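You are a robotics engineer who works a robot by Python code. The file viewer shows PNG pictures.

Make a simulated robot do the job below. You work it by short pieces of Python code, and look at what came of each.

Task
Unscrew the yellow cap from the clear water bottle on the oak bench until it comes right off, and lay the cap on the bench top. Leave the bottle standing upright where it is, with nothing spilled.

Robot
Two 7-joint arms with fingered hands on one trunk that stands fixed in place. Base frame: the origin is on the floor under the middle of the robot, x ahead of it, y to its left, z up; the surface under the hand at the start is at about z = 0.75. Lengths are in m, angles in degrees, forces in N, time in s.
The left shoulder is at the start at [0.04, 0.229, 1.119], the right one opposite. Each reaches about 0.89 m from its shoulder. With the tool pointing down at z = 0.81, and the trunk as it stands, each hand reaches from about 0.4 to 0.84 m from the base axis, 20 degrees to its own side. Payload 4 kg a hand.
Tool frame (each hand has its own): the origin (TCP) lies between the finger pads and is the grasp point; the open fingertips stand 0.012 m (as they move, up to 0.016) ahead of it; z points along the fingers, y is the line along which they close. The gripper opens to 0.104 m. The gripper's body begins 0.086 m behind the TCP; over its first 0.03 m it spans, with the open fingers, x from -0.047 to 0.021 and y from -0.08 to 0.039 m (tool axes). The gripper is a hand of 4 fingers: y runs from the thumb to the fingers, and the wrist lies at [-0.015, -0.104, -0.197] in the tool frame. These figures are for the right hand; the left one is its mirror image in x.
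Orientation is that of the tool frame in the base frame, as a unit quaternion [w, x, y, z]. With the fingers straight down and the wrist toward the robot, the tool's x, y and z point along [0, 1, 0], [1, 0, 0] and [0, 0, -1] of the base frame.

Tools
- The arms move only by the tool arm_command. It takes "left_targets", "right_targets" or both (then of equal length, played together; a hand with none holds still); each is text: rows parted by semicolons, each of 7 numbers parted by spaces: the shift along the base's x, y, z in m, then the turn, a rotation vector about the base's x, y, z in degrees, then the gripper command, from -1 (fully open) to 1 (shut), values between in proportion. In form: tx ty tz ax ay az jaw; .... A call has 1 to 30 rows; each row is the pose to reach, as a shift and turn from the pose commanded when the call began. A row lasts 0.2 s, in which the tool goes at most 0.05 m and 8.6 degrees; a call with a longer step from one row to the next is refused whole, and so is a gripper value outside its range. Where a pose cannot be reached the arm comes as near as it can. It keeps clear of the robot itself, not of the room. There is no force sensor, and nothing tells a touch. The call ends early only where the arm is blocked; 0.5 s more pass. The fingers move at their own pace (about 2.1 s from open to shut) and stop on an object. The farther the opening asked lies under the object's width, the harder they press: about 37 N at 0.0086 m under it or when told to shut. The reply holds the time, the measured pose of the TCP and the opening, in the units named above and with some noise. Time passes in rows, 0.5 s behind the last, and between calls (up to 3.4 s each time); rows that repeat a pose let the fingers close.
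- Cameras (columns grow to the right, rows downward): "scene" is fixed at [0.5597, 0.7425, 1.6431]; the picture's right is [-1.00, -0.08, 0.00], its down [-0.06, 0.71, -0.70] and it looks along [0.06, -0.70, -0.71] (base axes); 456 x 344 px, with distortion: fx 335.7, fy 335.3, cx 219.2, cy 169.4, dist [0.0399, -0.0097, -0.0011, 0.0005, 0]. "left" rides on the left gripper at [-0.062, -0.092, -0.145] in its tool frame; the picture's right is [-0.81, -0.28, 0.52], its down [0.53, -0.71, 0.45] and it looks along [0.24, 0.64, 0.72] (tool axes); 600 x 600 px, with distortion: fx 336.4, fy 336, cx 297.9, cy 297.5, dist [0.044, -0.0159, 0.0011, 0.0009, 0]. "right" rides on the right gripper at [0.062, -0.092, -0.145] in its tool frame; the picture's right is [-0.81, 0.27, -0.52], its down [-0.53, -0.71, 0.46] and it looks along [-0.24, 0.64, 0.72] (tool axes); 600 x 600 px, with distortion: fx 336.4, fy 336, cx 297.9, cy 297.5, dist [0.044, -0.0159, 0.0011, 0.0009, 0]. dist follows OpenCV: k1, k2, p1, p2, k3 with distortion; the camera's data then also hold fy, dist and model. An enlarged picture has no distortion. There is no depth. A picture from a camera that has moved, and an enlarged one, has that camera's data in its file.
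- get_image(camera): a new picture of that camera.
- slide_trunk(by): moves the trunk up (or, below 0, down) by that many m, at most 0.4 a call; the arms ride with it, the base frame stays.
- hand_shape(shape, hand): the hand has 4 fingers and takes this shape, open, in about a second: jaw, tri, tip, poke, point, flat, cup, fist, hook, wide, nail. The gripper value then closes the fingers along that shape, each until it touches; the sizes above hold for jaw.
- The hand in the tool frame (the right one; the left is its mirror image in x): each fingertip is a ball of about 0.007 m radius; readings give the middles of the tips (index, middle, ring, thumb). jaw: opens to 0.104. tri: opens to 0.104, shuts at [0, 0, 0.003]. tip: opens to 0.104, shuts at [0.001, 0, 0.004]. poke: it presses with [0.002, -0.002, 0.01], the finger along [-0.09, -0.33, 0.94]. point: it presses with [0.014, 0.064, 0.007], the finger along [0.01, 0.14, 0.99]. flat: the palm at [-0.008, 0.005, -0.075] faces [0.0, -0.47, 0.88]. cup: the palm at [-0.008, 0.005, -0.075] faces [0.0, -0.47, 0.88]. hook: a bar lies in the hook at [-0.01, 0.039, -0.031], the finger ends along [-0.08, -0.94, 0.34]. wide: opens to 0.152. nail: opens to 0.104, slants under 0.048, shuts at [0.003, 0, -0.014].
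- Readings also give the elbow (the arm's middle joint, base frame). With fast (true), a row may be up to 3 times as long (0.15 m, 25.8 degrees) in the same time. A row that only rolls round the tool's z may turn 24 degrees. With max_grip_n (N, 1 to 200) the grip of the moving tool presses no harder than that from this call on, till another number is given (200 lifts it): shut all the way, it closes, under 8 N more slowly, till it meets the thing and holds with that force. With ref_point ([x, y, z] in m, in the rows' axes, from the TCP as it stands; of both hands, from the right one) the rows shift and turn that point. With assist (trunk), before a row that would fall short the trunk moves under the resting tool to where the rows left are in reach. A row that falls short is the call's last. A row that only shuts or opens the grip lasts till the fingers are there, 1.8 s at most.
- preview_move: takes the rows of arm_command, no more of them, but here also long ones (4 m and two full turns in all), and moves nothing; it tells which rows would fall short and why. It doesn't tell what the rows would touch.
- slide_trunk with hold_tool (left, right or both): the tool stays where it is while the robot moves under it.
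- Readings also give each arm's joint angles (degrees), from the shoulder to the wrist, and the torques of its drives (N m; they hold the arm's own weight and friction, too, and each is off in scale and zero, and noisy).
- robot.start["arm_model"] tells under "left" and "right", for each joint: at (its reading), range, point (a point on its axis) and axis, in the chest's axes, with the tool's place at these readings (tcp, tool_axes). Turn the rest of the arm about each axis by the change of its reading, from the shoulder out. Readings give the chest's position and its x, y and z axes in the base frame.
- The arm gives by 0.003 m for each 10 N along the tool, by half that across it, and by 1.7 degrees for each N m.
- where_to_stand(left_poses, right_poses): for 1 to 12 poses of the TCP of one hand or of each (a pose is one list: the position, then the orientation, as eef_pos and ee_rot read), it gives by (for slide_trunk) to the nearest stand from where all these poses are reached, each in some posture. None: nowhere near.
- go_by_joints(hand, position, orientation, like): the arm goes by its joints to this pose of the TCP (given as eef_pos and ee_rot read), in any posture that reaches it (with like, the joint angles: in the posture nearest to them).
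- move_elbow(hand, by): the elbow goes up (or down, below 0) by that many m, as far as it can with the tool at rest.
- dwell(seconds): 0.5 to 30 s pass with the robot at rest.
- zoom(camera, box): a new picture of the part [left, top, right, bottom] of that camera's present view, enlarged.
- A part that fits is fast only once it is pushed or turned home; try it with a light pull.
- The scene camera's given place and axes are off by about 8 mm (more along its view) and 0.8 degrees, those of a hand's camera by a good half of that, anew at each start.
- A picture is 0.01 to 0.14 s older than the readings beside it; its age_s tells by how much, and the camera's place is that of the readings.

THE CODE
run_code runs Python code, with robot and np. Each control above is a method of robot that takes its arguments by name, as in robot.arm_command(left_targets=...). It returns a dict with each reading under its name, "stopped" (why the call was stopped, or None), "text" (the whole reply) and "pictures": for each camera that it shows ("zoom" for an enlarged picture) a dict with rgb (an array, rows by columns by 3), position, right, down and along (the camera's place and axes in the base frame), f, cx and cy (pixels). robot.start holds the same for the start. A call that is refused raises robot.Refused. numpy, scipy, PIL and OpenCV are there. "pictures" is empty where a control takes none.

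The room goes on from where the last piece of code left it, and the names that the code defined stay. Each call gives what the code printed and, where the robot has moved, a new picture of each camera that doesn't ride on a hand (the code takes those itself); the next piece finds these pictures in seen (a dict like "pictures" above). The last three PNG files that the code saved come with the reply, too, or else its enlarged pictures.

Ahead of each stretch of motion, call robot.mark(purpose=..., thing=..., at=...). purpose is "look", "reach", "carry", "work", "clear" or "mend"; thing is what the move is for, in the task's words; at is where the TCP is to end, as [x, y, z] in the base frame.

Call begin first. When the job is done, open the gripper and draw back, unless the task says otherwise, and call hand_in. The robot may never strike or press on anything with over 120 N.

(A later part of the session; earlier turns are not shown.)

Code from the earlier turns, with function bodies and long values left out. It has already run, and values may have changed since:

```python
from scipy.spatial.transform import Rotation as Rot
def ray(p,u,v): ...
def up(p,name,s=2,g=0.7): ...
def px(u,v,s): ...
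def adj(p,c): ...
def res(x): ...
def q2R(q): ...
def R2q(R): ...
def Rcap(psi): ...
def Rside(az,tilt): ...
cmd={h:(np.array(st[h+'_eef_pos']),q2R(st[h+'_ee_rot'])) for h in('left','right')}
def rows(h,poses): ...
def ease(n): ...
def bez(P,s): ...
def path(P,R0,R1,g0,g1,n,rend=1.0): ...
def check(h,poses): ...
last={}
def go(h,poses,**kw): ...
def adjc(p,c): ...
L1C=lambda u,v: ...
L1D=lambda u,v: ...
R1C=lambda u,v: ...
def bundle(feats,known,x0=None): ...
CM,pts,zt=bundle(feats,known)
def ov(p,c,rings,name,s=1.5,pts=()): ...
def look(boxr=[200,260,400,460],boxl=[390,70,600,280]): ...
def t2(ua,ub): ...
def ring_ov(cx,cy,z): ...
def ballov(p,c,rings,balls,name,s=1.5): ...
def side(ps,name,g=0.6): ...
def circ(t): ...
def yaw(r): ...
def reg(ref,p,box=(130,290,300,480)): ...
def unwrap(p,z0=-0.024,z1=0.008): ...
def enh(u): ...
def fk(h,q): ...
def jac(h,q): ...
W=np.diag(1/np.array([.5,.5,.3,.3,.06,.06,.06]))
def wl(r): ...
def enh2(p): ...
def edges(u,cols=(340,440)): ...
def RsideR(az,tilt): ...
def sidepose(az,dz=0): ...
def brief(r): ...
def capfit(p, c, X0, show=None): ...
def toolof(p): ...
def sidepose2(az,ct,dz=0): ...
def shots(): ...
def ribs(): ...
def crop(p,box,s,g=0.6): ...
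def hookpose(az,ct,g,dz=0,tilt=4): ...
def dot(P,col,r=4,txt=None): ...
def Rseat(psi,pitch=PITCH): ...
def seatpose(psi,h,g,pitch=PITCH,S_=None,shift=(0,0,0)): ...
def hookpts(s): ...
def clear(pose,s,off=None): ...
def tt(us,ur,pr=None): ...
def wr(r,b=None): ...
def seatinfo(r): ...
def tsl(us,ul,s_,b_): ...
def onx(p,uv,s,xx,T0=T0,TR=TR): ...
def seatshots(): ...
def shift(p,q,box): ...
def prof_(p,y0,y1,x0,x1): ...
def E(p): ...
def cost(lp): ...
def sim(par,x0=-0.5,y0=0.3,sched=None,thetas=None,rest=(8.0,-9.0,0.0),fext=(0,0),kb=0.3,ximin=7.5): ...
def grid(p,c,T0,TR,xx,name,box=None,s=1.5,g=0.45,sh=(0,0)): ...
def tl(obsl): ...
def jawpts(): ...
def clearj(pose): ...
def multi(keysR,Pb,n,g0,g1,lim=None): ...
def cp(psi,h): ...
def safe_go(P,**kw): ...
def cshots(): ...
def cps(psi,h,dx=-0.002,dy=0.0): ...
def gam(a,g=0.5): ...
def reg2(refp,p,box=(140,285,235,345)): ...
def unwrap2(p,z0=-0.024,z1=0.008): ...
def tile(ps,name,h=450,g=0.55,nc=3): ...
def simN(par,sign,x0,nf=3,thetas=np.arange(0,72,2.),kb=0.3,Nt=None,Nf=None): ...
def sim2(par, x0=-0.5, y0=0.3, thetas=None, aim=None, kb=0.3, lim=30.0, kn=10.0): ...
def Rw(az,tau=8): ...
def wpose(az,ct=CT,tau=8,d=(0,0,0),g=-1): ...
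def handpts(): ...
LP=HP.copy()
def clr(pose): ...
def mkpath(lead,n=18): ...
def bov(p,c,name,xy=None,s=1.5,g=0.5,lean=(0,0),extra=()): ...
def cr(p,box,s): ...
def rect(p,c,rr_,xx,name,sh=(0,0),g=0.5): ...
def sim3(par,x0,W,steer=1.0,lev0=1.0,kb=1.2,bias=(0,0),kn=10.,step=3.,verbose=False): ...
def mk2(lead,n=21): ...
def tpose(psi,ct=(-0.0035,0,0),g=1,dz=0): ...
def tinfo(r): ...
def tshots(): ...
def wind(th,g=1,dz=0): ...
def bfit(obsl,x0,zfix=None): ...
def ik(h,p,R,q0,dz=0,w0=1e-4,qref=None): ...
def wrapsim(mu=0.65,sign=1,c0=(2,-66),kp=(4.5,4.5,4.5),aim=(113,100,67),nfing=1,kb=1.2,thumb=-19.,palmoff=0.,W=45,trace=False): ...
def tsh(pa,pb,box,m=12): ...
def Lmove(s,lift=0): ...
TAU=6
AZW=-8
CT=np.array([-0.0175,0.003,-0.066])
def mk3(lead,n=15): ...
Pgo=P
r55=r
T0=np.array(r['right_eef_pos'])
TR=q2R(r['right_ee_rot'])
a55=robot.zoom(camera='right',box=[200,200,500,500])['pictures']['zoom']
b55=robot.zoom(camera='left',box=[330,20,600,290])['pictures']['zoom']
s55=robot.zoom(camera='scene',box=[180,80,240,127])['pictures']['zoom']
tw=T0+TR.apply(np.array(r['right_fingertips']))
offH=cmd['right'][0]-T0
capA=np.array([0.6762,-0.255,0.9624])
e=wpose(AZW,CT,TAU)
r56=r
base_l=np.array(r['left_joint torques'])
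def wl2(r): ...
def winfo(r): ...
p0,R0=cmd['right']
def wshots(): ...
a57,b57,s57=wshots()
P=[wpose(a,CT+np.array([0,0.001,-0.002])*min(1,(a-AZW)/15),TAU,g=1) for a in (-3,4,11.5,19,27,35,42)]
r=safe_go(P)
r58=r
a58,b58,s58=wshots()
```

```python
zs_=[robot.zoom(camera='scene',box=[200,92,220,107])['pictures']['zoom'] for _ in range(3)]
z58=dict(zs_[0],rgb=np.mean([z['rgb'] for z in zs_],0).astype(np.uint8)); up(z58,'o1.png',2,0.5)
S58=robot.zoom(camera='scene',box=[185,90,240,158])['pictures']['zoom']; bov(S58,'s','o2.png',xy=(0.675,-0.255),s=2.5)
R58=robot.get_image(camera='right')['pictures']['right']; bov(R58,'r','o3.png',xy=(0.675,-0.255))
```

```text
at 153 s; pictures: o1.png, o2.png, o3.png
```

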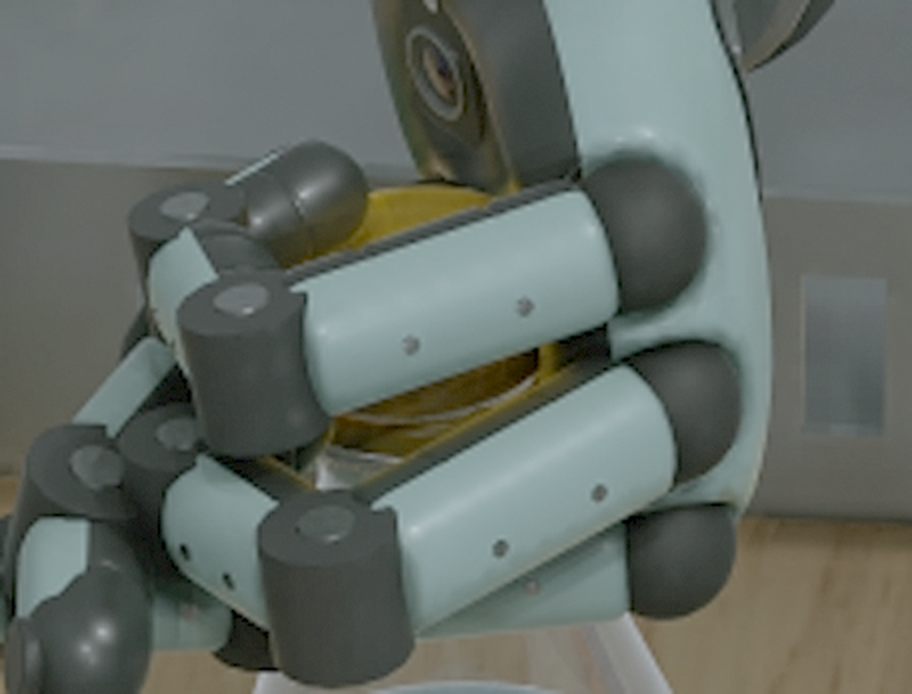

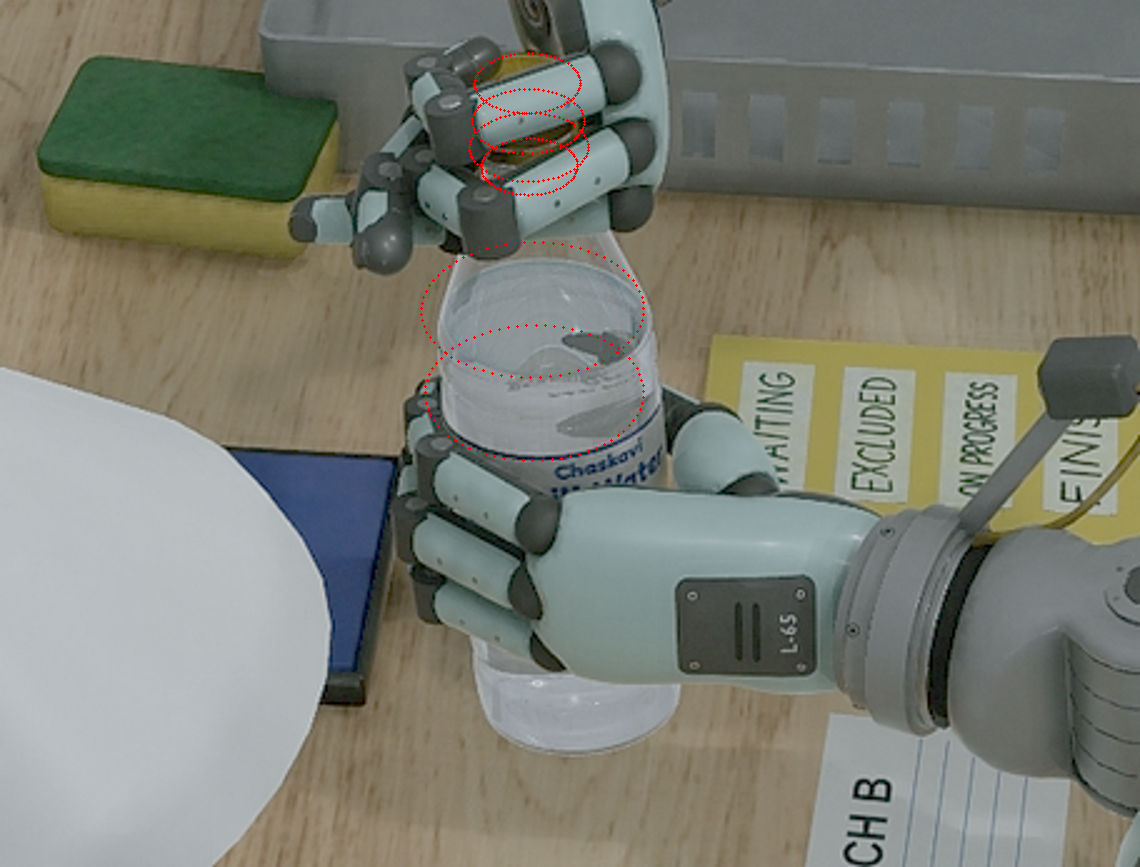

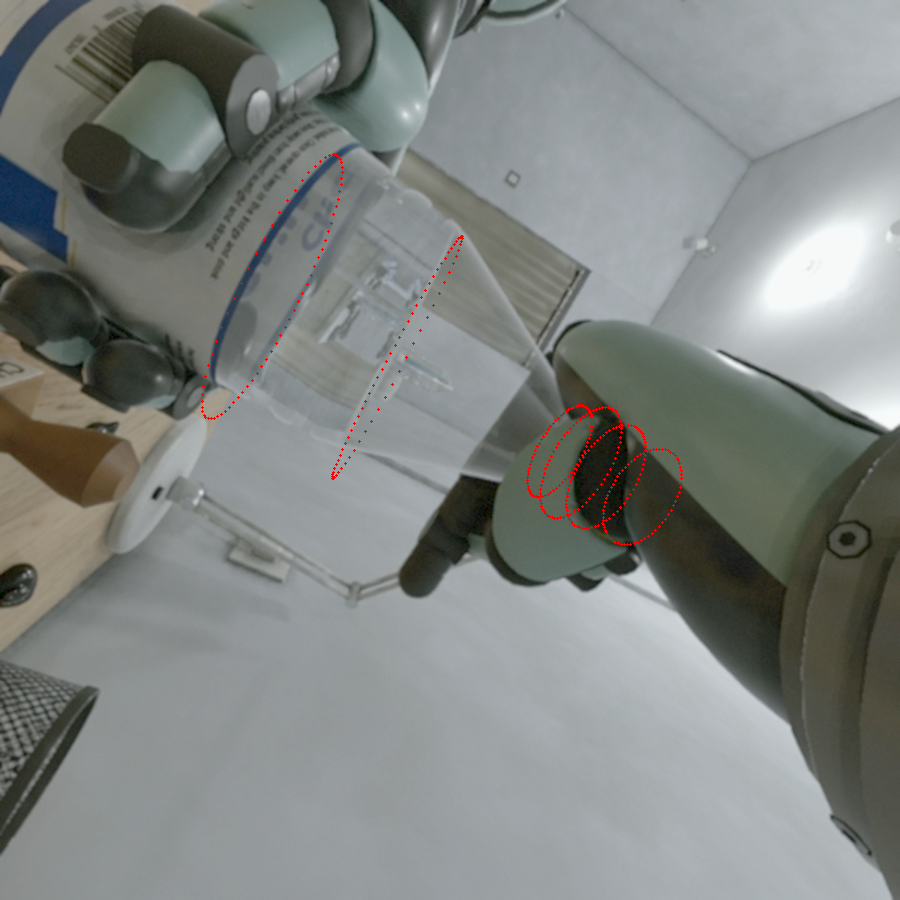

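```python
ob=[(b58,'l',1.5,[(455,308),(580,268),(567,472),(655,370),(250,672),(335,626),(116,662),(145,693),(195,702),(510,514)]),
    (S58,'s',2.5,[(457,260),(440,330),(612,232),(650,300),(662,385),(477,680),(505,732),(570,754),(645,735),(677,700),(530,55)]),
    (R58,'r',1.5,[(462,228),(555,385),(350,452),(495,482),(220,386),(365,152)])]
xb=bfit(ob,[0.664,-0.243,0.752,0.05,-0.05]); ab=np.array([xb[3],xb[4],1]); ab/=np.linalg.norm(ab)
print('lean',np.degrees(np.arccos(ab[2])),'cap top',xb[:3]+0.2165*ab)
TLp=np.array(r58['left_eef_pos']); TLR=q2R(r58['left_ee_rot']); T0=np.array(r58['right_eef_pos']); TR=q2R(r58['right_ee_rot'])
print('axis at grip height in left tool',np.round(TLR.inv().apply(xb[:3]+ab*0.088-TLp),4),'axis',np.round(TLR.inv().apply(ab),3))
print('cap centre in right tool',np.round(TR.inv().apply(xb[:3]+ab*0.2103-T0),4),'axis',np.round(TR.inv().apply(ab),3))
def onplane(p,c,u,v,s,xx,T0,TR):
    o,d=ray(adjc(p,CM[c]),*px(u,v,s)); o=TR.inv().apply(o-T0); d=TR.inv().apply(d); return np.round(o+d*(xx-o[0])/d[0],4)
print('thumb MCP shut',onplane(a58,'r',445,512,1.5,0.002,T0,TR),'index DIP',onplane(a58,'r',268,458,1.5,0.015,T0,TR),'index tip',onplane(a58,'r',248,563,1.5,0.0063,T0,TR))
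T5=np.array(r55['right_eef_pos']); R5=q2R(r55['right_ee_rot']); print('thumb MCP open',onplane(a55,'r',392,655,1.5,0.002,T5,R5))
for nm,uv,xx in (('ring PIP',(241,299),-0.035),('ring DIP',(186,206),-0.034),('mid PIP',(325,522),-0.019),('mid DIP',(176,434),-0.018),('thumb IP',(97,466),-0.011),('ring MCP',(640,232),-0.028),('mid MCP',(675,412),-0.011),('idx MCP',(680,555),0.006)):
    print(nm,onplane(z58,'s',uv[0]-18,uv[1]-8,2,xx,T0,TR))
```

```text
[ 0.6605 -0.2391  0.7519  0.0784 -0.0859] [-0.2  0.6 -0.8  0.3 -0.9  0.9 -1.7  0.1  0.4 -0.4  0.6  0.1  0.8  1.6  2.3  1.3  0.1 -0.1  0.4  1.5 -0.6  0.8 -2.4  0.7  0.1  1.8  1.4 -0.3]
lean 6.635237273023921 cap top [ 0.6773709  -0.25754642  0.9669247 ]
axis at grip height in left tool [ 0.0051  0.003  -0.0356] axis [-0.999  0.025  0.023]
cap centre in right tool [-0.0141  0.0003 -0.0694] axis [-0.995 -0.055 -0.079]
thumb MCP shut [ 0.002  -0.0216 -0.0518] index DIP [ 0.015  -0.0073 -0.019 ] index tip [ 0.0063 -0.017  -0.004 ]
thumb MCP open [ 0.002  -0.0417 -0.0477]
ring PIP [-0.035   0.0127 -0.0375]
ring DIP [-0.034  -0.0081 -0.0443]
mid PIP [-0.019   0.0339 -0.0316]
mid DIP [-0.018   0.0069 -0.0299]
thumb IP [-0.011  -0.0034 -0.0249]
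ring MCP [-0.028   0.0251 -0.0826]
mid MCP [-0.011   0.0349 -0.0781]
idx MCP [ 0.006   0.0368 -0.0751]
at 153 s; pictures: none, as the robot has not moved
```

```python
robot.mark(purpose='mend',thing='clear water bottle',at=[float(v) for v in T0+[0,0,0.003]])
p0,R0=cmd['right']; pl,Rl=cmd['left']
Pr=[(p0+[0,0,z],R0,1) for z in (0,0,0.001,0.003,0.004)]; PL=[(pl,Rl,g) for g in (-0.6,)*5]
r=safe_go(Pr,left_targets=rows('left',PL)); r59=r; winfo(r)
L59=robot.get_image(camera='left')['pictures']['left']; R59=robot.get_image(camera='right')['pictures']['right']
S59=robot.zoom(camera='scene',box=[185,90,240,158])['pictures']['zoom']
bov(L59,'l','o1.png',xy=(0.675,-0.255)); bov(R59,'r','o2.png',xy=(0.675,-0.255)); bov(S59,'s','o3.png',xy=(0.675,-0.255),s=2.5)
```

```text
t: 156.2
left_eef_pos: [0.6843, -0.2776, 0.8397]
left_ee_rot: [0.585, 0.372, 0.64, -0.332]
left_grip_width: 0.0816
left_shape: jaw
left_fingertips: [[-0.0059, 0.0489, 0.0039], [0.0112, 0.049, 0.0045], [0.0263, 0.049, 0.0001], [0.0008, -0.0503, 0.0031]]
left_joint angles: [55.2, -15.7, -68.3, 53.4, -37.8, -39.4, 169.1]
left_joint torques: [18.41, -9.09, 5.63, 3.97, -0.56, -0.16, -0.28]
left_elbow: [0.3113, 0.1082, 0.8634]
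right_eef_pos: [0.726, -0.2134, 0.941]
right_ee_rot: [0.625, -0.246, 0.692, 0.266]
right_grip_width: 0.0
right_shape: tip
right_fingertips: [[0.0064, -0.0228, -0.0086], [-0.0092, 0.0022, -0.0474], [-0.0252, -0.0107, -0.0615], [-0.0027, 0.0175, -0.0092]]
right_joint angles: [91.0, 38.5, -107.9, 44.9, 14.7, 74.7, -6.9]
right_joint torques: [22.86, 0.54, 6.71, -2.12, 1.22, 0.39, 0.08]
right_elbow: [0.3263, -0.4173, 1.0306]
left joints allow a turn about the tool's z of: [10.0, -100.0]
right joints allow a turn about the tool's z of: [170.0, -110.0]
trunk travel left (down, up): [-0.241, 0.266]
chest position: [0.0145, 0.0001, 1.0351]
chest axes: [[0.9999, 0.0, -0.0142], [0.0, 1.0, 0.0001], [0.0142, -0.0001, 0.9999]]
cmd-meas-off [0.0013 0.0004 0.0015] rot err [ 1.03 -0.17  0.44] cap pt [ 0.6773 -0.2556  0.9637]
dtq [ 5.81 -3.94 -1.52 -3.54  1.36  0.03 -0.04] left wrench [ 1.19 -0.17 -1.83 -0.17 -0.32  0.17] left rot [0.04 0.07 0.04]
at 156 s; pictures: scene, o1.png, o2.png, o3.png
```

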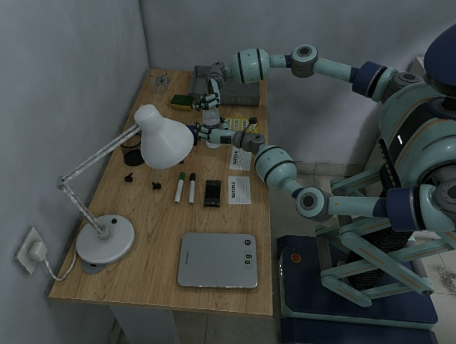

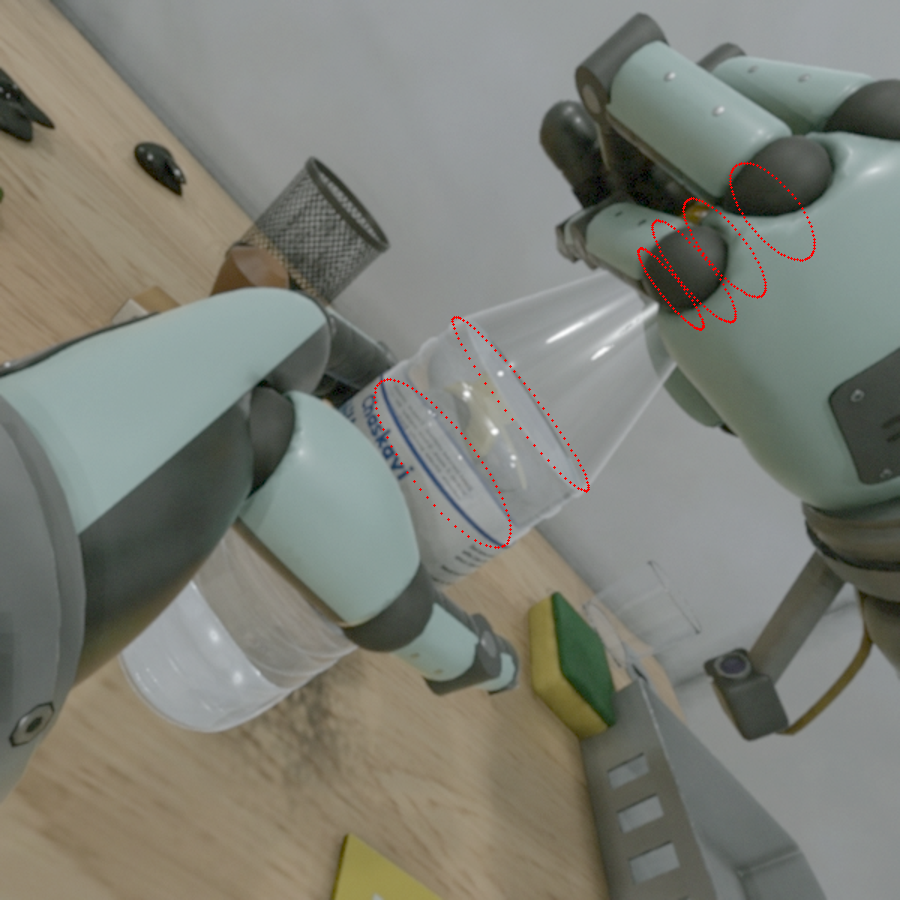

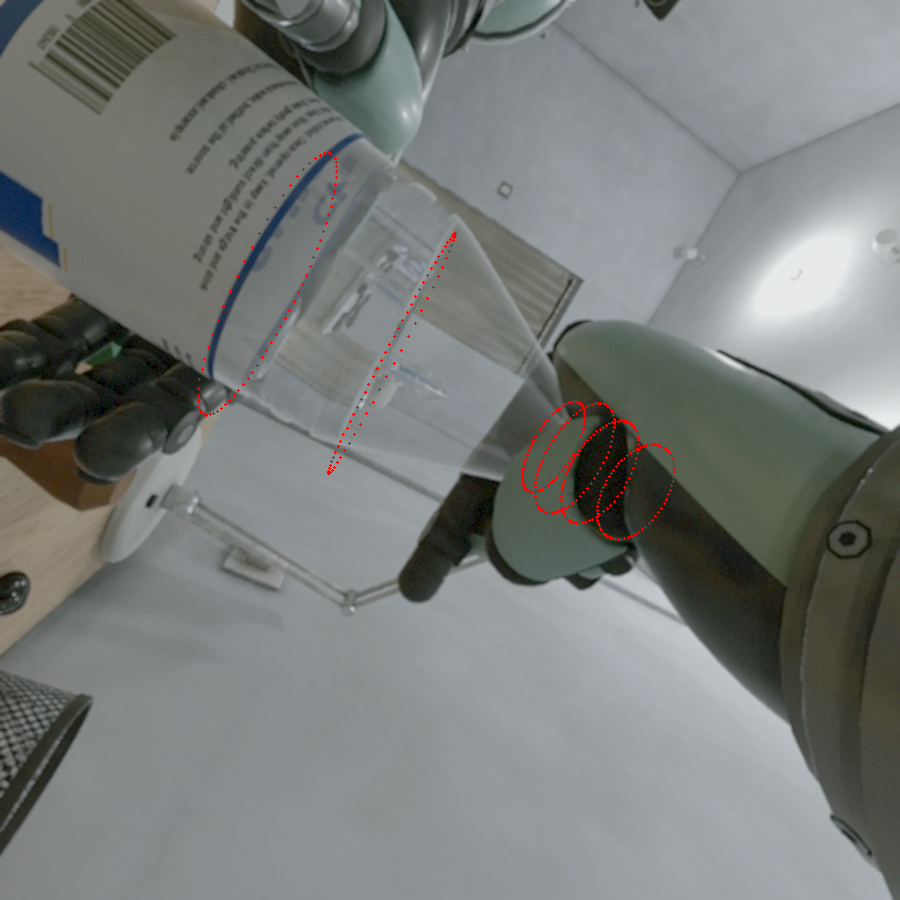

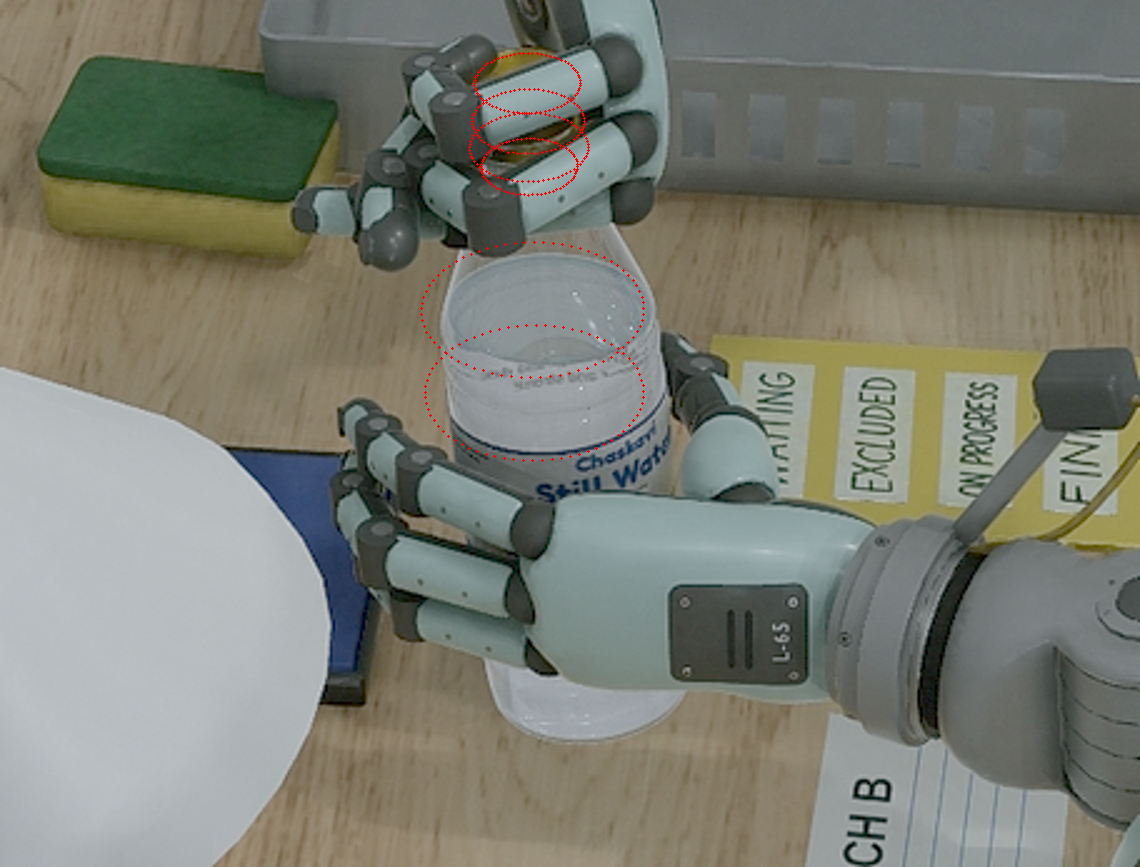

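```python
ob=[(L59,'l',1.5,[(457,317),(590,275),(590,490),(670,375),(270,712),(345,658),(121,665),(160,713),(210,731),(530,534)]),
    (S59,'s',2.5,[(459,255),(442,325),(615,225),(655,298),(670,400),(489,685),(520,726),(580,742),(650,727),(680,700),(530,47)]),
    (R59,'r',1.5,[(462,222),(555,385),(345,445),(495,480),(215,380),(365,141),(40,270)])]
xb=bfit(ob,[0.66,-0.245,0.752,0.07,-0.05]); ab=np.array([xb[3],xb[4],1]); ab/=np.linalg.norm(ab); ctop=xb[:3]+0.2165*ab
print('lean',np.degrees(np.arccos(ab[2])),'cap top',ctop)
T0=np.array(r59['right_eef_pos']); TR=q2R(r59['right_ee_rot'])
print('cap centre in right tool',np.round(TR.inv().apply(xb[:3]+ab*0.2103-T0),4),'axis',np.round(TR.inv().apply(ab),3))
ax=np.cross(ab,[0,0,1]); Dr=Rot.from_rotvec(ax/np.linalg.norm(ax)*np.arccos(ab[2]))
p0,R0=cmd['right']; tgtTop=np.array([0.6745,-0.2565,0.9655])
def Rcarry(s,s2,lift):
    R=Rot.from_euler('z',-48*s2,degrees=True)*Rot.from_rotvec(Dr.as_rotvec()*s); top=ctop+(tgtTop-ctop)*s+[0,0,lift]
    return (top+R.apply(T0-ctop)+(p0-T0),R*R0,1)
Pr=[Rcarry(*v) for v in ((0.15,0.06,0.002),(0.4,0.19,0.004),(0.65,0.35,0.004),(0.85,0.51,0.004),(1,0.67,0.004),(1,0.83,0.004),(1,0.96,0.002),(1,1,-0.001))]
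print(check('right',Pr))
pl,Rl=cmd['left']; offL=pl-np.array(r59['left_eef_pos'])
for az,tl_ in ((-62,10),(-66,10),(-70,10)):
    RLn=Rside(az,tl_); pLn=np.array([0.6745,-0.2565,0.838])-RLn.apply([0.006,0.003,-0.033])+offL
    PL=[(pl+(pLn-pl)*s,Rot.from_rotvec((RLn*Rl.inv()).as_rotvec()*s)*Rl,-0.6) for s in (0,0.1,0.3,0.55,0.8,1,1,1)]
    pv=robot.preview_move(left_targets=rows('left',PL),right_targets=rows('right',Pr)); LW=pLn+RLn.apply(LP[:,:3])
    print(az,tl_,np.round(pLn,4),pv['text'].split('\n')[0][:200],clr(Pr[-1])[2],clr(wpose(-6,np.array([-0.001,0.002,-0.067]),4))[2])
```

```text
[ 0.6573 -0.2471  0.7511  0.0957 -0.0536] [ 2.4  1.3  1.3  0.2  1.9  1.2 -0.6 -1.5  0.1  1.3  1.   0.8  1.2  1.3  2.4  2.2  1.5  0.5  1.2  1.4  0.9  0.6 -2.1  0.2  0.2  1.6  1.4  1.3 -0.5]
lean 6.260121416473439 cap top [ 0.67790955 -0.25867194  0.9663374 ]
cap centre in right tool [-0.0139  0.0007 -0.0675] axis [-0.998 -0.043 -0.044]
(np.float64(0.009), np.float64(7.84))
-62 10 [ 0.6872 -0.2872  0.8382] every row is in reach 0.045 0.048
-66 10 [ 0.685  -0.2881  0.8382] every row is in reach 0.043 0.046
-70 10 [ 0.6827 -0.2888  0.8382] every row is in reach 0.042 0.045
at 156 s; pictures: scene
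```

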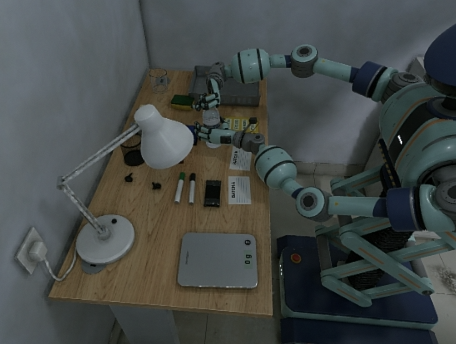

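```python
for az,tl_,zz in ((-70,3,0.842),(-75,3,0.842),(-80,3,0.842),(-75,3,0.852),(-80,1,0.852)):
    RLn=Rside(az,tl_); pLn=np.array([0.6745,-0.2565,zz])-RLn.apply([0.006,0.003,-0.033])+offL
    PL=[(pl+(pLn-pl)*s,Rot.from_rotvec((RLn*Rl.inv()).as_rotvec()*s)*Rl,-0.7) for s in (0,0.1,0.3,0.55,0.8,1,1,1)]
    q,e_=ik('left',pLn,RLn,np.array(r59['left_joint angles']),-0.086)
    LW=pLn+RLn.apply(LP[:,:3])
    print(az,tl_,zz,np.round(pLn,4),np.round(q),round(e_,1),clr(Pr[-1])[2],[clr(wpose(a,np.array([-0.001,0.002,-0.067]),4))[2] for a in (-8,20,45)],'low',round(float((LW[:,2]-LP[:,3]).min()),3))
    if e_<3:
        pv=robot.preview_move(left_targets=rows('left',PL),right_targets=rows('right',Pr)); print('   ',pv['text'].split('\n')[0][:220])
```

```text
-70 3 0.842 [ 0.6826 -0.2885  0.8463] [ 55. -17. -60.  45. -43. -20. 170.] 0.0 0.036 [0.039, 0.045, 0.067] low 0.799
    every row is in reach
-75 3 0.842 [ 0.6798 -0.2891  0.8463] [ 56. -16. -61.  45. -41. -14. 170.] 0.0 0.036 [0.038, 0.048, 0.072] low 0.799
    every row is in reach
-80 3 0.842 [ 0.6769 -0.2895  0.8463] [ 57. -15. -62.  43. -39.  -7. 170.] 0.0 0.036 [0.038, 0.052, 0.074] low 0.799
    every row is in reach
-75 3 0.852 [ 0.6798 -0.2891  0.8563] [ 58. -15. -65.  47. -36. -16. 170.] 0.0 0.029 [0.031, 0.042, 0.065] low 0.809
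    every row is in reach
-80 1 0.852 [ 0.6769 -0.2893  0.8574] [ 56. -15. -58.  44. -41.  -6. 170.] 0.0 0.029 [0.03, 0.046, 0.066] low 0.804
    every row is in reach
at 156 s; pictures: scene
```

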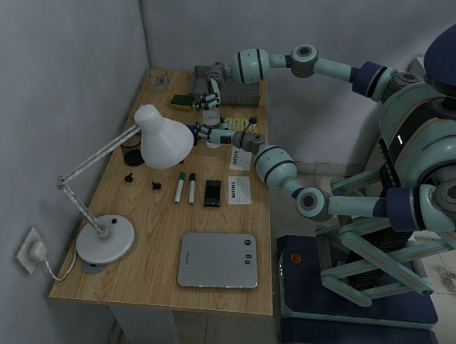

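```python
RLn=Rside(-74,2); pLn=np.array([0.6745,-0.2565,0.842])-RLn.apply([0.006,0.003,-0.033])+offL
PL=[(pl+(pLn-pl)*s,Rot.from_rotvec((RLn*Rl.inv()).as_rotvec()*s)*Rl,-0.7) for s in (0,0.08,0.25,0.5,0.75,0.93,1,1)]
print(check('left',PL))
robot.mark(purpose='mend',thing='clear water bottle',at=[float(v) for v in Pr[-1][0]-offH])
r=safe_go(Pr,left_targets=rows('left',PL)); r60=r
if not r['stopped']: cmd['left']=(PL[-1][0],PL[-1][1])
print('left err',np.round(np.array(r['left_eef_pos'])-cmd['left'][0]+offL,4),'right err',np.round(np.array(r['right_eef_pos'])-cmd['right'][0]+offH,4))
L60=robot.get_image(camera='left')['pictures']['left']; R60=robot.get_image(camera='right')['pictures']['right']
S60=robot.zoom(camera='scene',box=[185,90,240,158])['pictures']['zoom']
bov(L60,'l','o1.png',xy=(0.6745,-0.2565)); bov(R60,'r','o2.png',xy=(0.6745,-0.2565)); bov(S60,'s','o3.png',xy=(0.6745,-0.2565),s=2.5)
```

```text
(np.float64(0.0035), np.float64(3.63))
t: 158.3
left_eef_pos: [0.6794, -0.2886, 0.847]
left_ee_rot: [0.556, 0.432, 0.575, -0.416]
left_grip_width: 0.086
left_shape: jaw
left_fingertips: [[-0.0056, 0.0509, 0.0038], [0.0109, 0.0512, 0.0042], [0.0266, 0.0522, -0.0003], [0.0, -0.0519, 0.0025]]
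left_joint angles: [54.6, -13.9, -63.3, 50.6, -41.7, -18.8, 171.7]
left_joint torques: [18.66, -9.17, 5.62, 4.19, -0.3, -0.21, -0.3]
left_elbow: [0.312, 0.1214, 0.8603]
right_eef_pos: [0.7421, -0.2642, 0.9442]
right_ee_rot: [0.69, 0.019, 0.722, -0.053]
right_grip_width: 0.0
right_shape: tip
right_fingertips: [[0.0056, -0.0208, -0.0081], [-0.0092, 0.0022, -0.0474], [-0.0244, -0.0092, -0.0628], [-0.0027, 0.0175, -0.0092]]
right_joint angles: [74.6, 57.2, -78.3, 92.6, 21.3, -4.1, -30.8]
right_joint torques: [18.54, 3.12, 9.75, 1.35, -0.12, 0.71, 0.03]
right_elbow: [0.2484, -0.5028, 0.9919]
left joints allow a turn about the tool's z of: [0.0, 0.0]
right joints allow a turn about the tool's z of: [90.0, -160.0]
trunk travel left (down, up): [-0.241, 0.266]
chest position: [0.0142, -0.0003, 1.04]
chest axes: [[0.9999, 0.0, -0.0139], [0.0, 1.0, 0.0001], [0.0139, -0.0001, 0.9999]]
left err [-0.0014  0.0006  0.0002] right err [-0.0001 -0.0001  0.0012]
at 158 s; pictures: scene, o1.png, o2.png, o3.png
```

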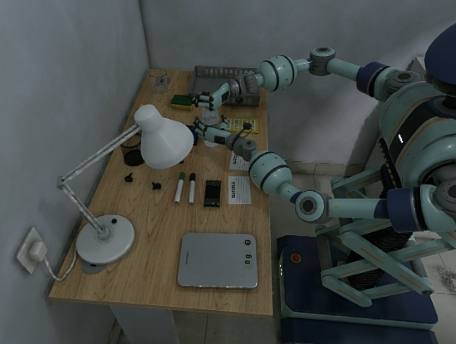

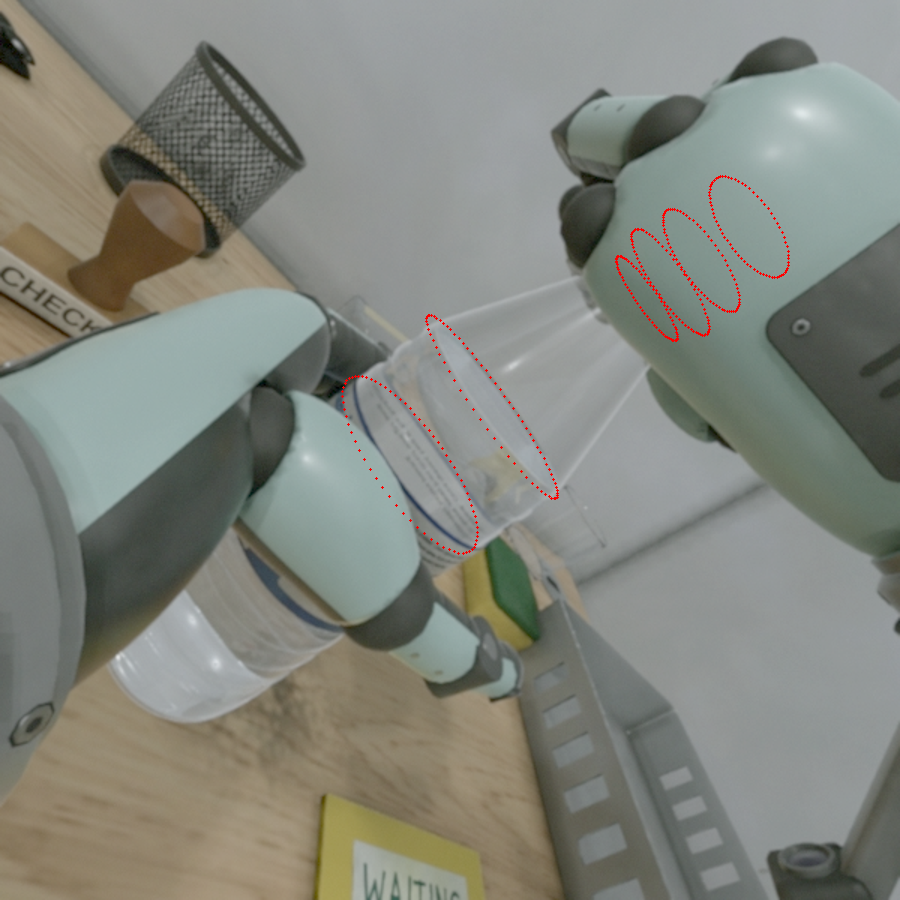

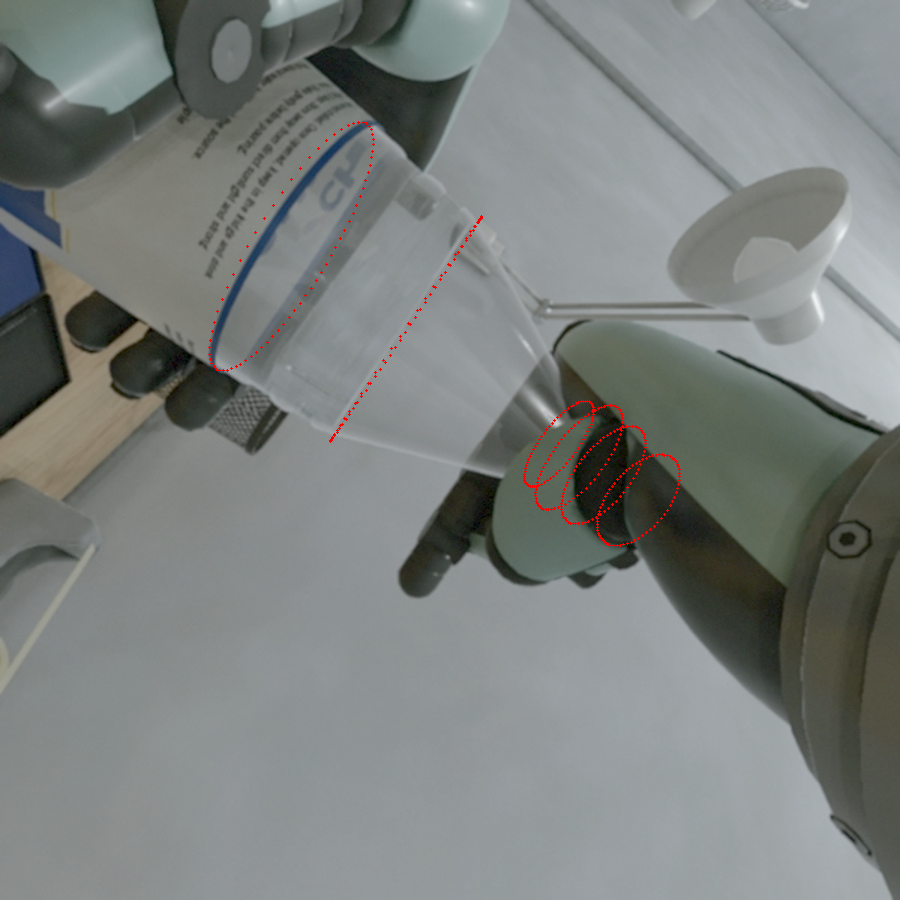

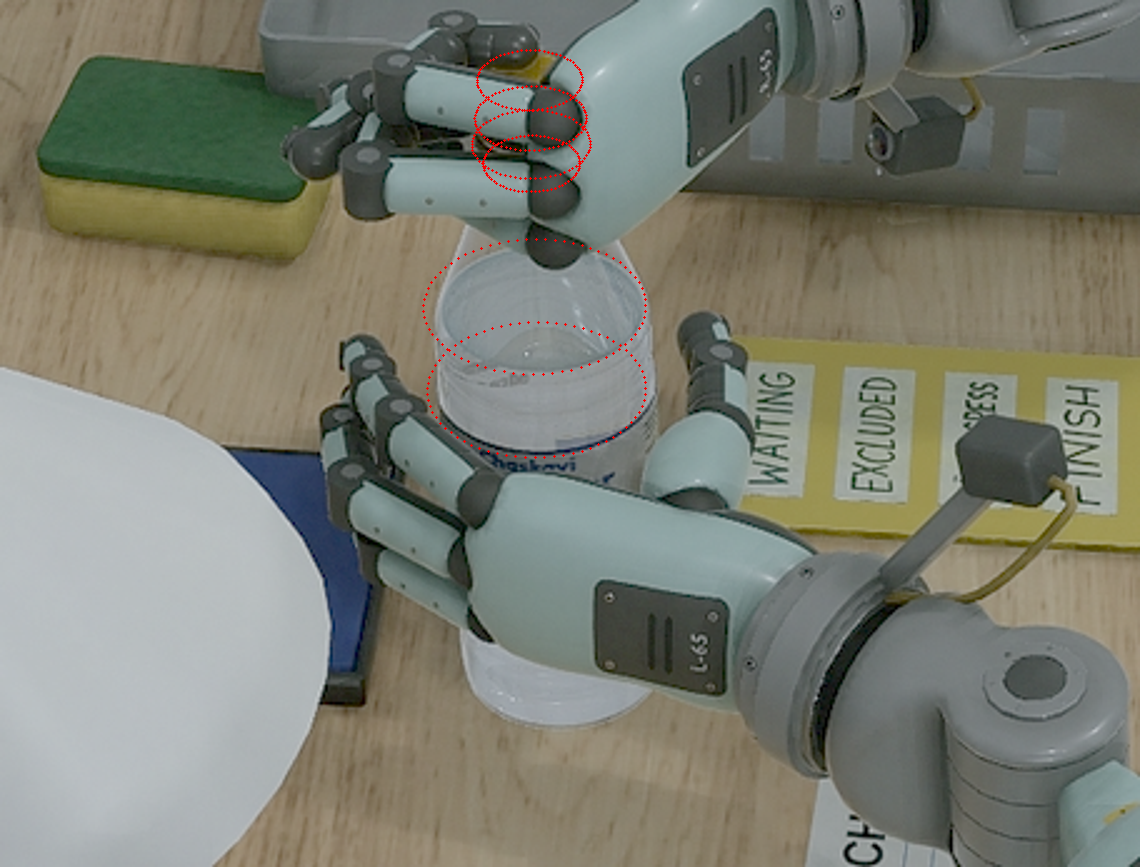

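```python
print(cmd['left'][0], R2q(cmd['left'][1]), cmd['right'][0], R2q(cmd['right'][1]))
print(capA, CT, offH, offL)
```

```text
[ 0.68033963 -0.28895411  0.84685912] [np.float64(0.5547788420001426), np.float64(0.43290949859499506), np.float64(0.5744903083407765), np.float64(-0.4180558433005456)] [ 0.74311489 -0.26337815  0.94402432] [np.float64(0.6843444397627385), np.float64(0.0203390670444083), np.float64(0.7266915219272282), np.float64(-0.056377673565654346)]
[ 0.6762 -0.255   0.9624] [-0.0175  0.003  -0.066 ] [0.00090325 0.00073887 0.00101847] [-0.00042479  0.0002764   0.00001446]
at 158 s; pictures: none, as the robot has not moved
```

```python
s=robot.get_image(camera='scene')['pictures']['scene']; l=robot.get_image(camera='left')['pictures']['left']; rr=robot.get_image(camera='right')['pictures']['right']
sz=robot.zoom(camera='scene',box=[150,60,290,190])['pictures']['zoom']
up(sz,'o1.png',1.5,0.6); up(l,'o2.png',1.5,0.5); up(rr,'o3.png',1.5,0.5)
print(last['r']['text'])
```

```text
t: 158.3
left_eef_pos: [0.6794, -0.2886, 0.847]
left_ee_rot: [0.556, 0.432, 0.575, -0.416]
left_grip_width: 0.086
left_shape: jaw
left_fingertips: [[-0.0056, 0.0509, 0.0038], [0.0109, 0.0512, 0.0042], [0.0266, 0.0522, -0.0003], [0.0, -0.0519, 0.0025]]
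left_joint angles: [54.6, -13.9, -63.3, 50.6, -41.7, -18.8, 171.7]
left_joint torques: [18.66, -9.17, 5.62, 4.19, -0.3, -0.21, -0.3]
left_elbow: [0.312, 0.1214, 0.8603]
right_eef_pos: [0.7421, -0.2642, 0.9442]
right_ee_rot: [0.69, 0.019, 0.722, -0.053]
right_grip_width: 0.0
right_shape: tip
right_fingertips: [[0.0056, -0.0208, -0.0081], [-0.0092, 0.0022, -0.0474], [-0.0244, -0.0092, -0.0628], [-0.0027, 0.0175, -0.0092]]
right_joint angles: [74.6, 57.2, -78.3, 92.6, 21.3, -4.1, -30.8]
right_joint torques: [18.54, 3.12, 9.75, 1.35, -0.12, 0.71, 0.03]
right_elbow: [0.2484, -0.5028, 0.9919]
left joints allow a turn about the tool's z of: [0.0, 0.0]
right joints allow a turn about the tool's z of: [90.0, -160.0]
trunk travel left (down, up): [-0.241, 0.266]
chest position: [0.0142, -0.0003, 1.04]
chest axes: [[0.9999, 0.0, -0.0139], [0.0, 1.0, 0.0001], [0.0139, -0.0001, 0.9999]]
at 158 s; pictures: o1.png, o2.png, o3.png
```

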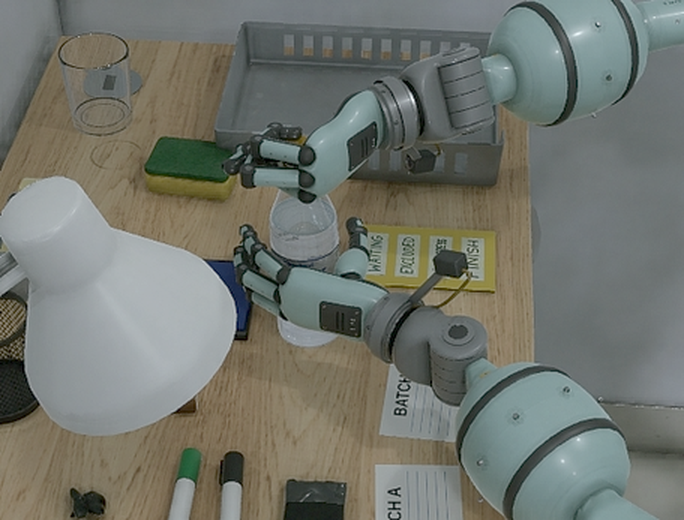

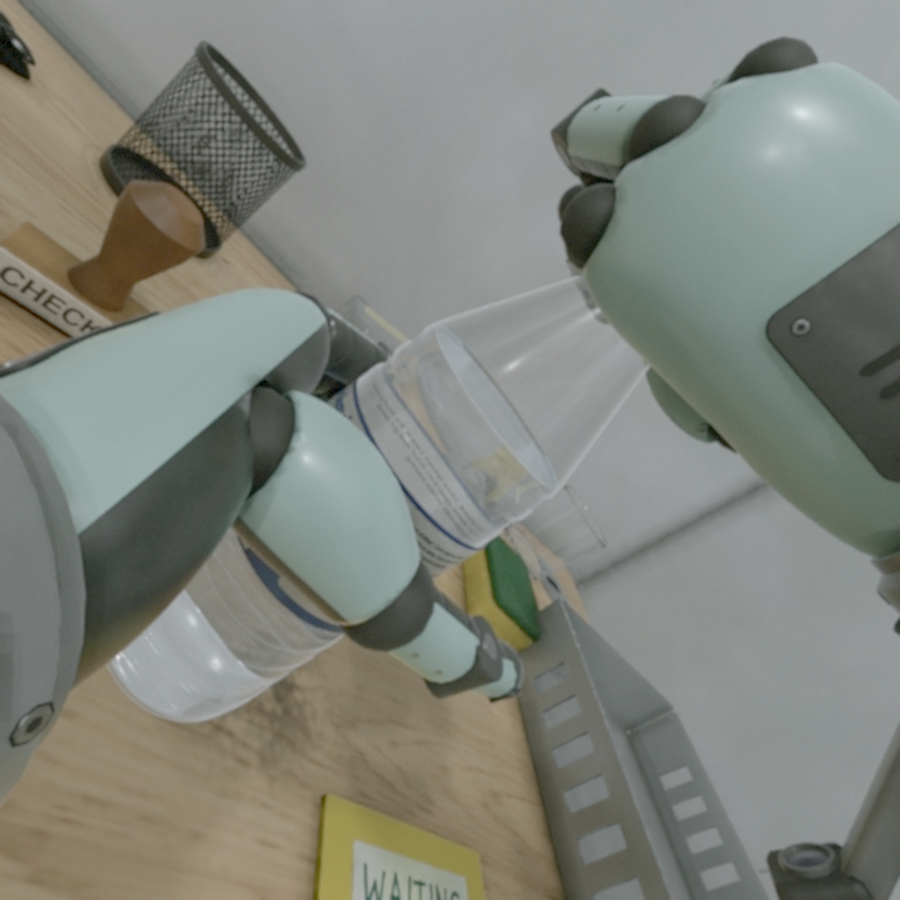

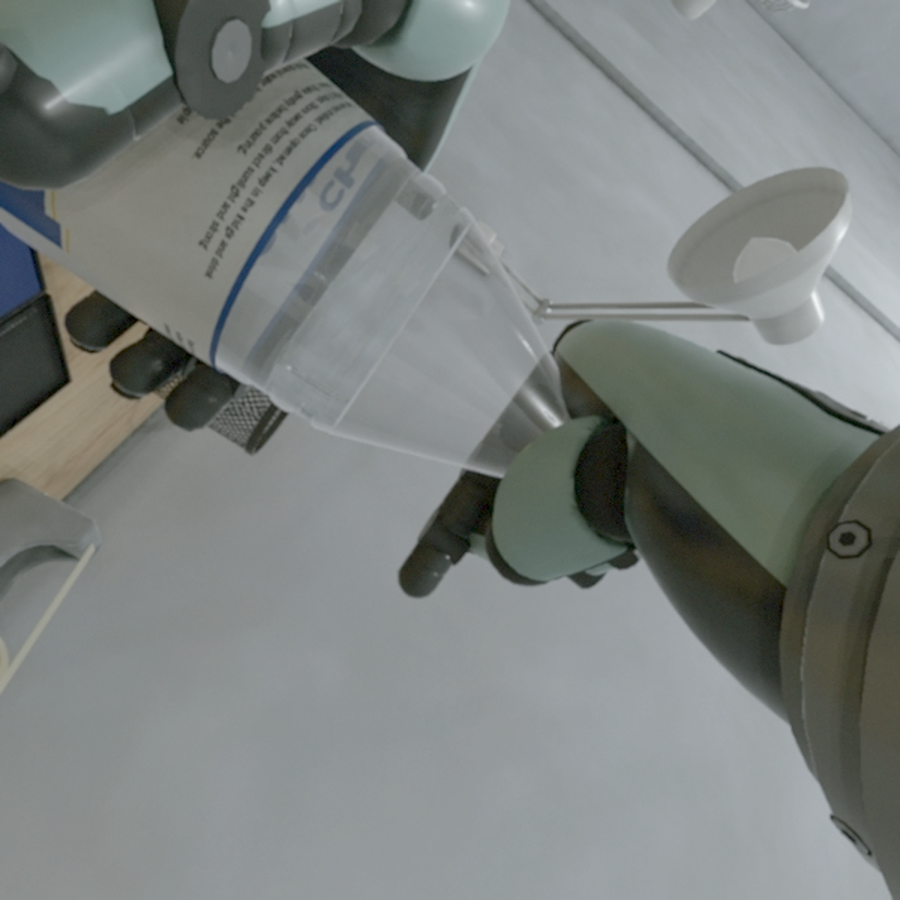

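```python
robot.mark(purpose='reach',thing='clear water bottle',at=[0.6794,-0.2886,0.847])
pL,RL=cmd['left']
r=go('left',[(pL,RL,1.0)]*3,max_grip_n=200)
r71=r
s=robot.get_image(camera='scene')['pictures']['scene']; l=robot.get_image(camera='left')['pictures']['left']; rr=robot.get_image(camera='right')['pictures']['right']
sz=robot.zoom(camera='scene',box=[150,60,290,190])['pictures']['zoom']
up(sz,'o1.png',1.5,0.6); up(l,'o2.png',1.5,0.5); up(rr,'o3.png',1.5,0.5)
l71,rr71,sz71=l,rr,sz
```

```text
t: 160.8
left_eef_pos: [0.6797, -0.2886, 0.8468]
left_ee_rot: [0.556, 0.432, 0.575, -0.416]
left_grip_width: 0.0378
left_shape: jaw
left_fingertips: [[-0.0064, 0.0303, 0.0042], [0.0112, 0.0182, 0.0038], [0.0274, 0.0229, 0.0006], [-0.0007, -0.0301, 0.0026]]
left_joint angles: [54.6, -13.9, -63.2, 50.6, -41.8, -18.8, 171.7]
left_joint torques: [19.12, -9.24, 5.32, 4.17, -0.3, 0.12, -0.25]
left_elbow: [0.312, 0.1214, 0.8603]
right_eef_pos: [0.7422, -0.2643, 0.9443]
right_ee_rot: [0.69, 0.019, 0.721, -0.054]
right_grip_width: 0.0
right_shape: tip
right_fingertips: [[0.0056, -0.0208, -0.0081], [-0.0092, 0.0022, -0.0474], [-0.0259, -0.0044, -0.0656], [-0.0027, 0.0175, -0.0092]]
right_joint angles: [74.7, 57.2, -78.3, 92.5, 21.3, -4.0, -30.8]
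right_joint torques: [19.21, 3.78, 9.04, 1.8, 0.02, 0.68, 0.11]
right_elbow: [0.2443, -0.5009, 0.992]
left joints allow a turn about the tool's z of: [0.0, 0.0]
trunk travel left (down, up): [-0.241, 0.266]
chest position: [0.0144, -0.0003, 1.0399]
chest axes: [[0.9999, 0.0, -0.0141], [0.0, 1.0, 0.0001], [0.0141, -0.0001, 0.9999]]
at 161 s; pictures: scene, o1.png, o2.png, o3.png
```

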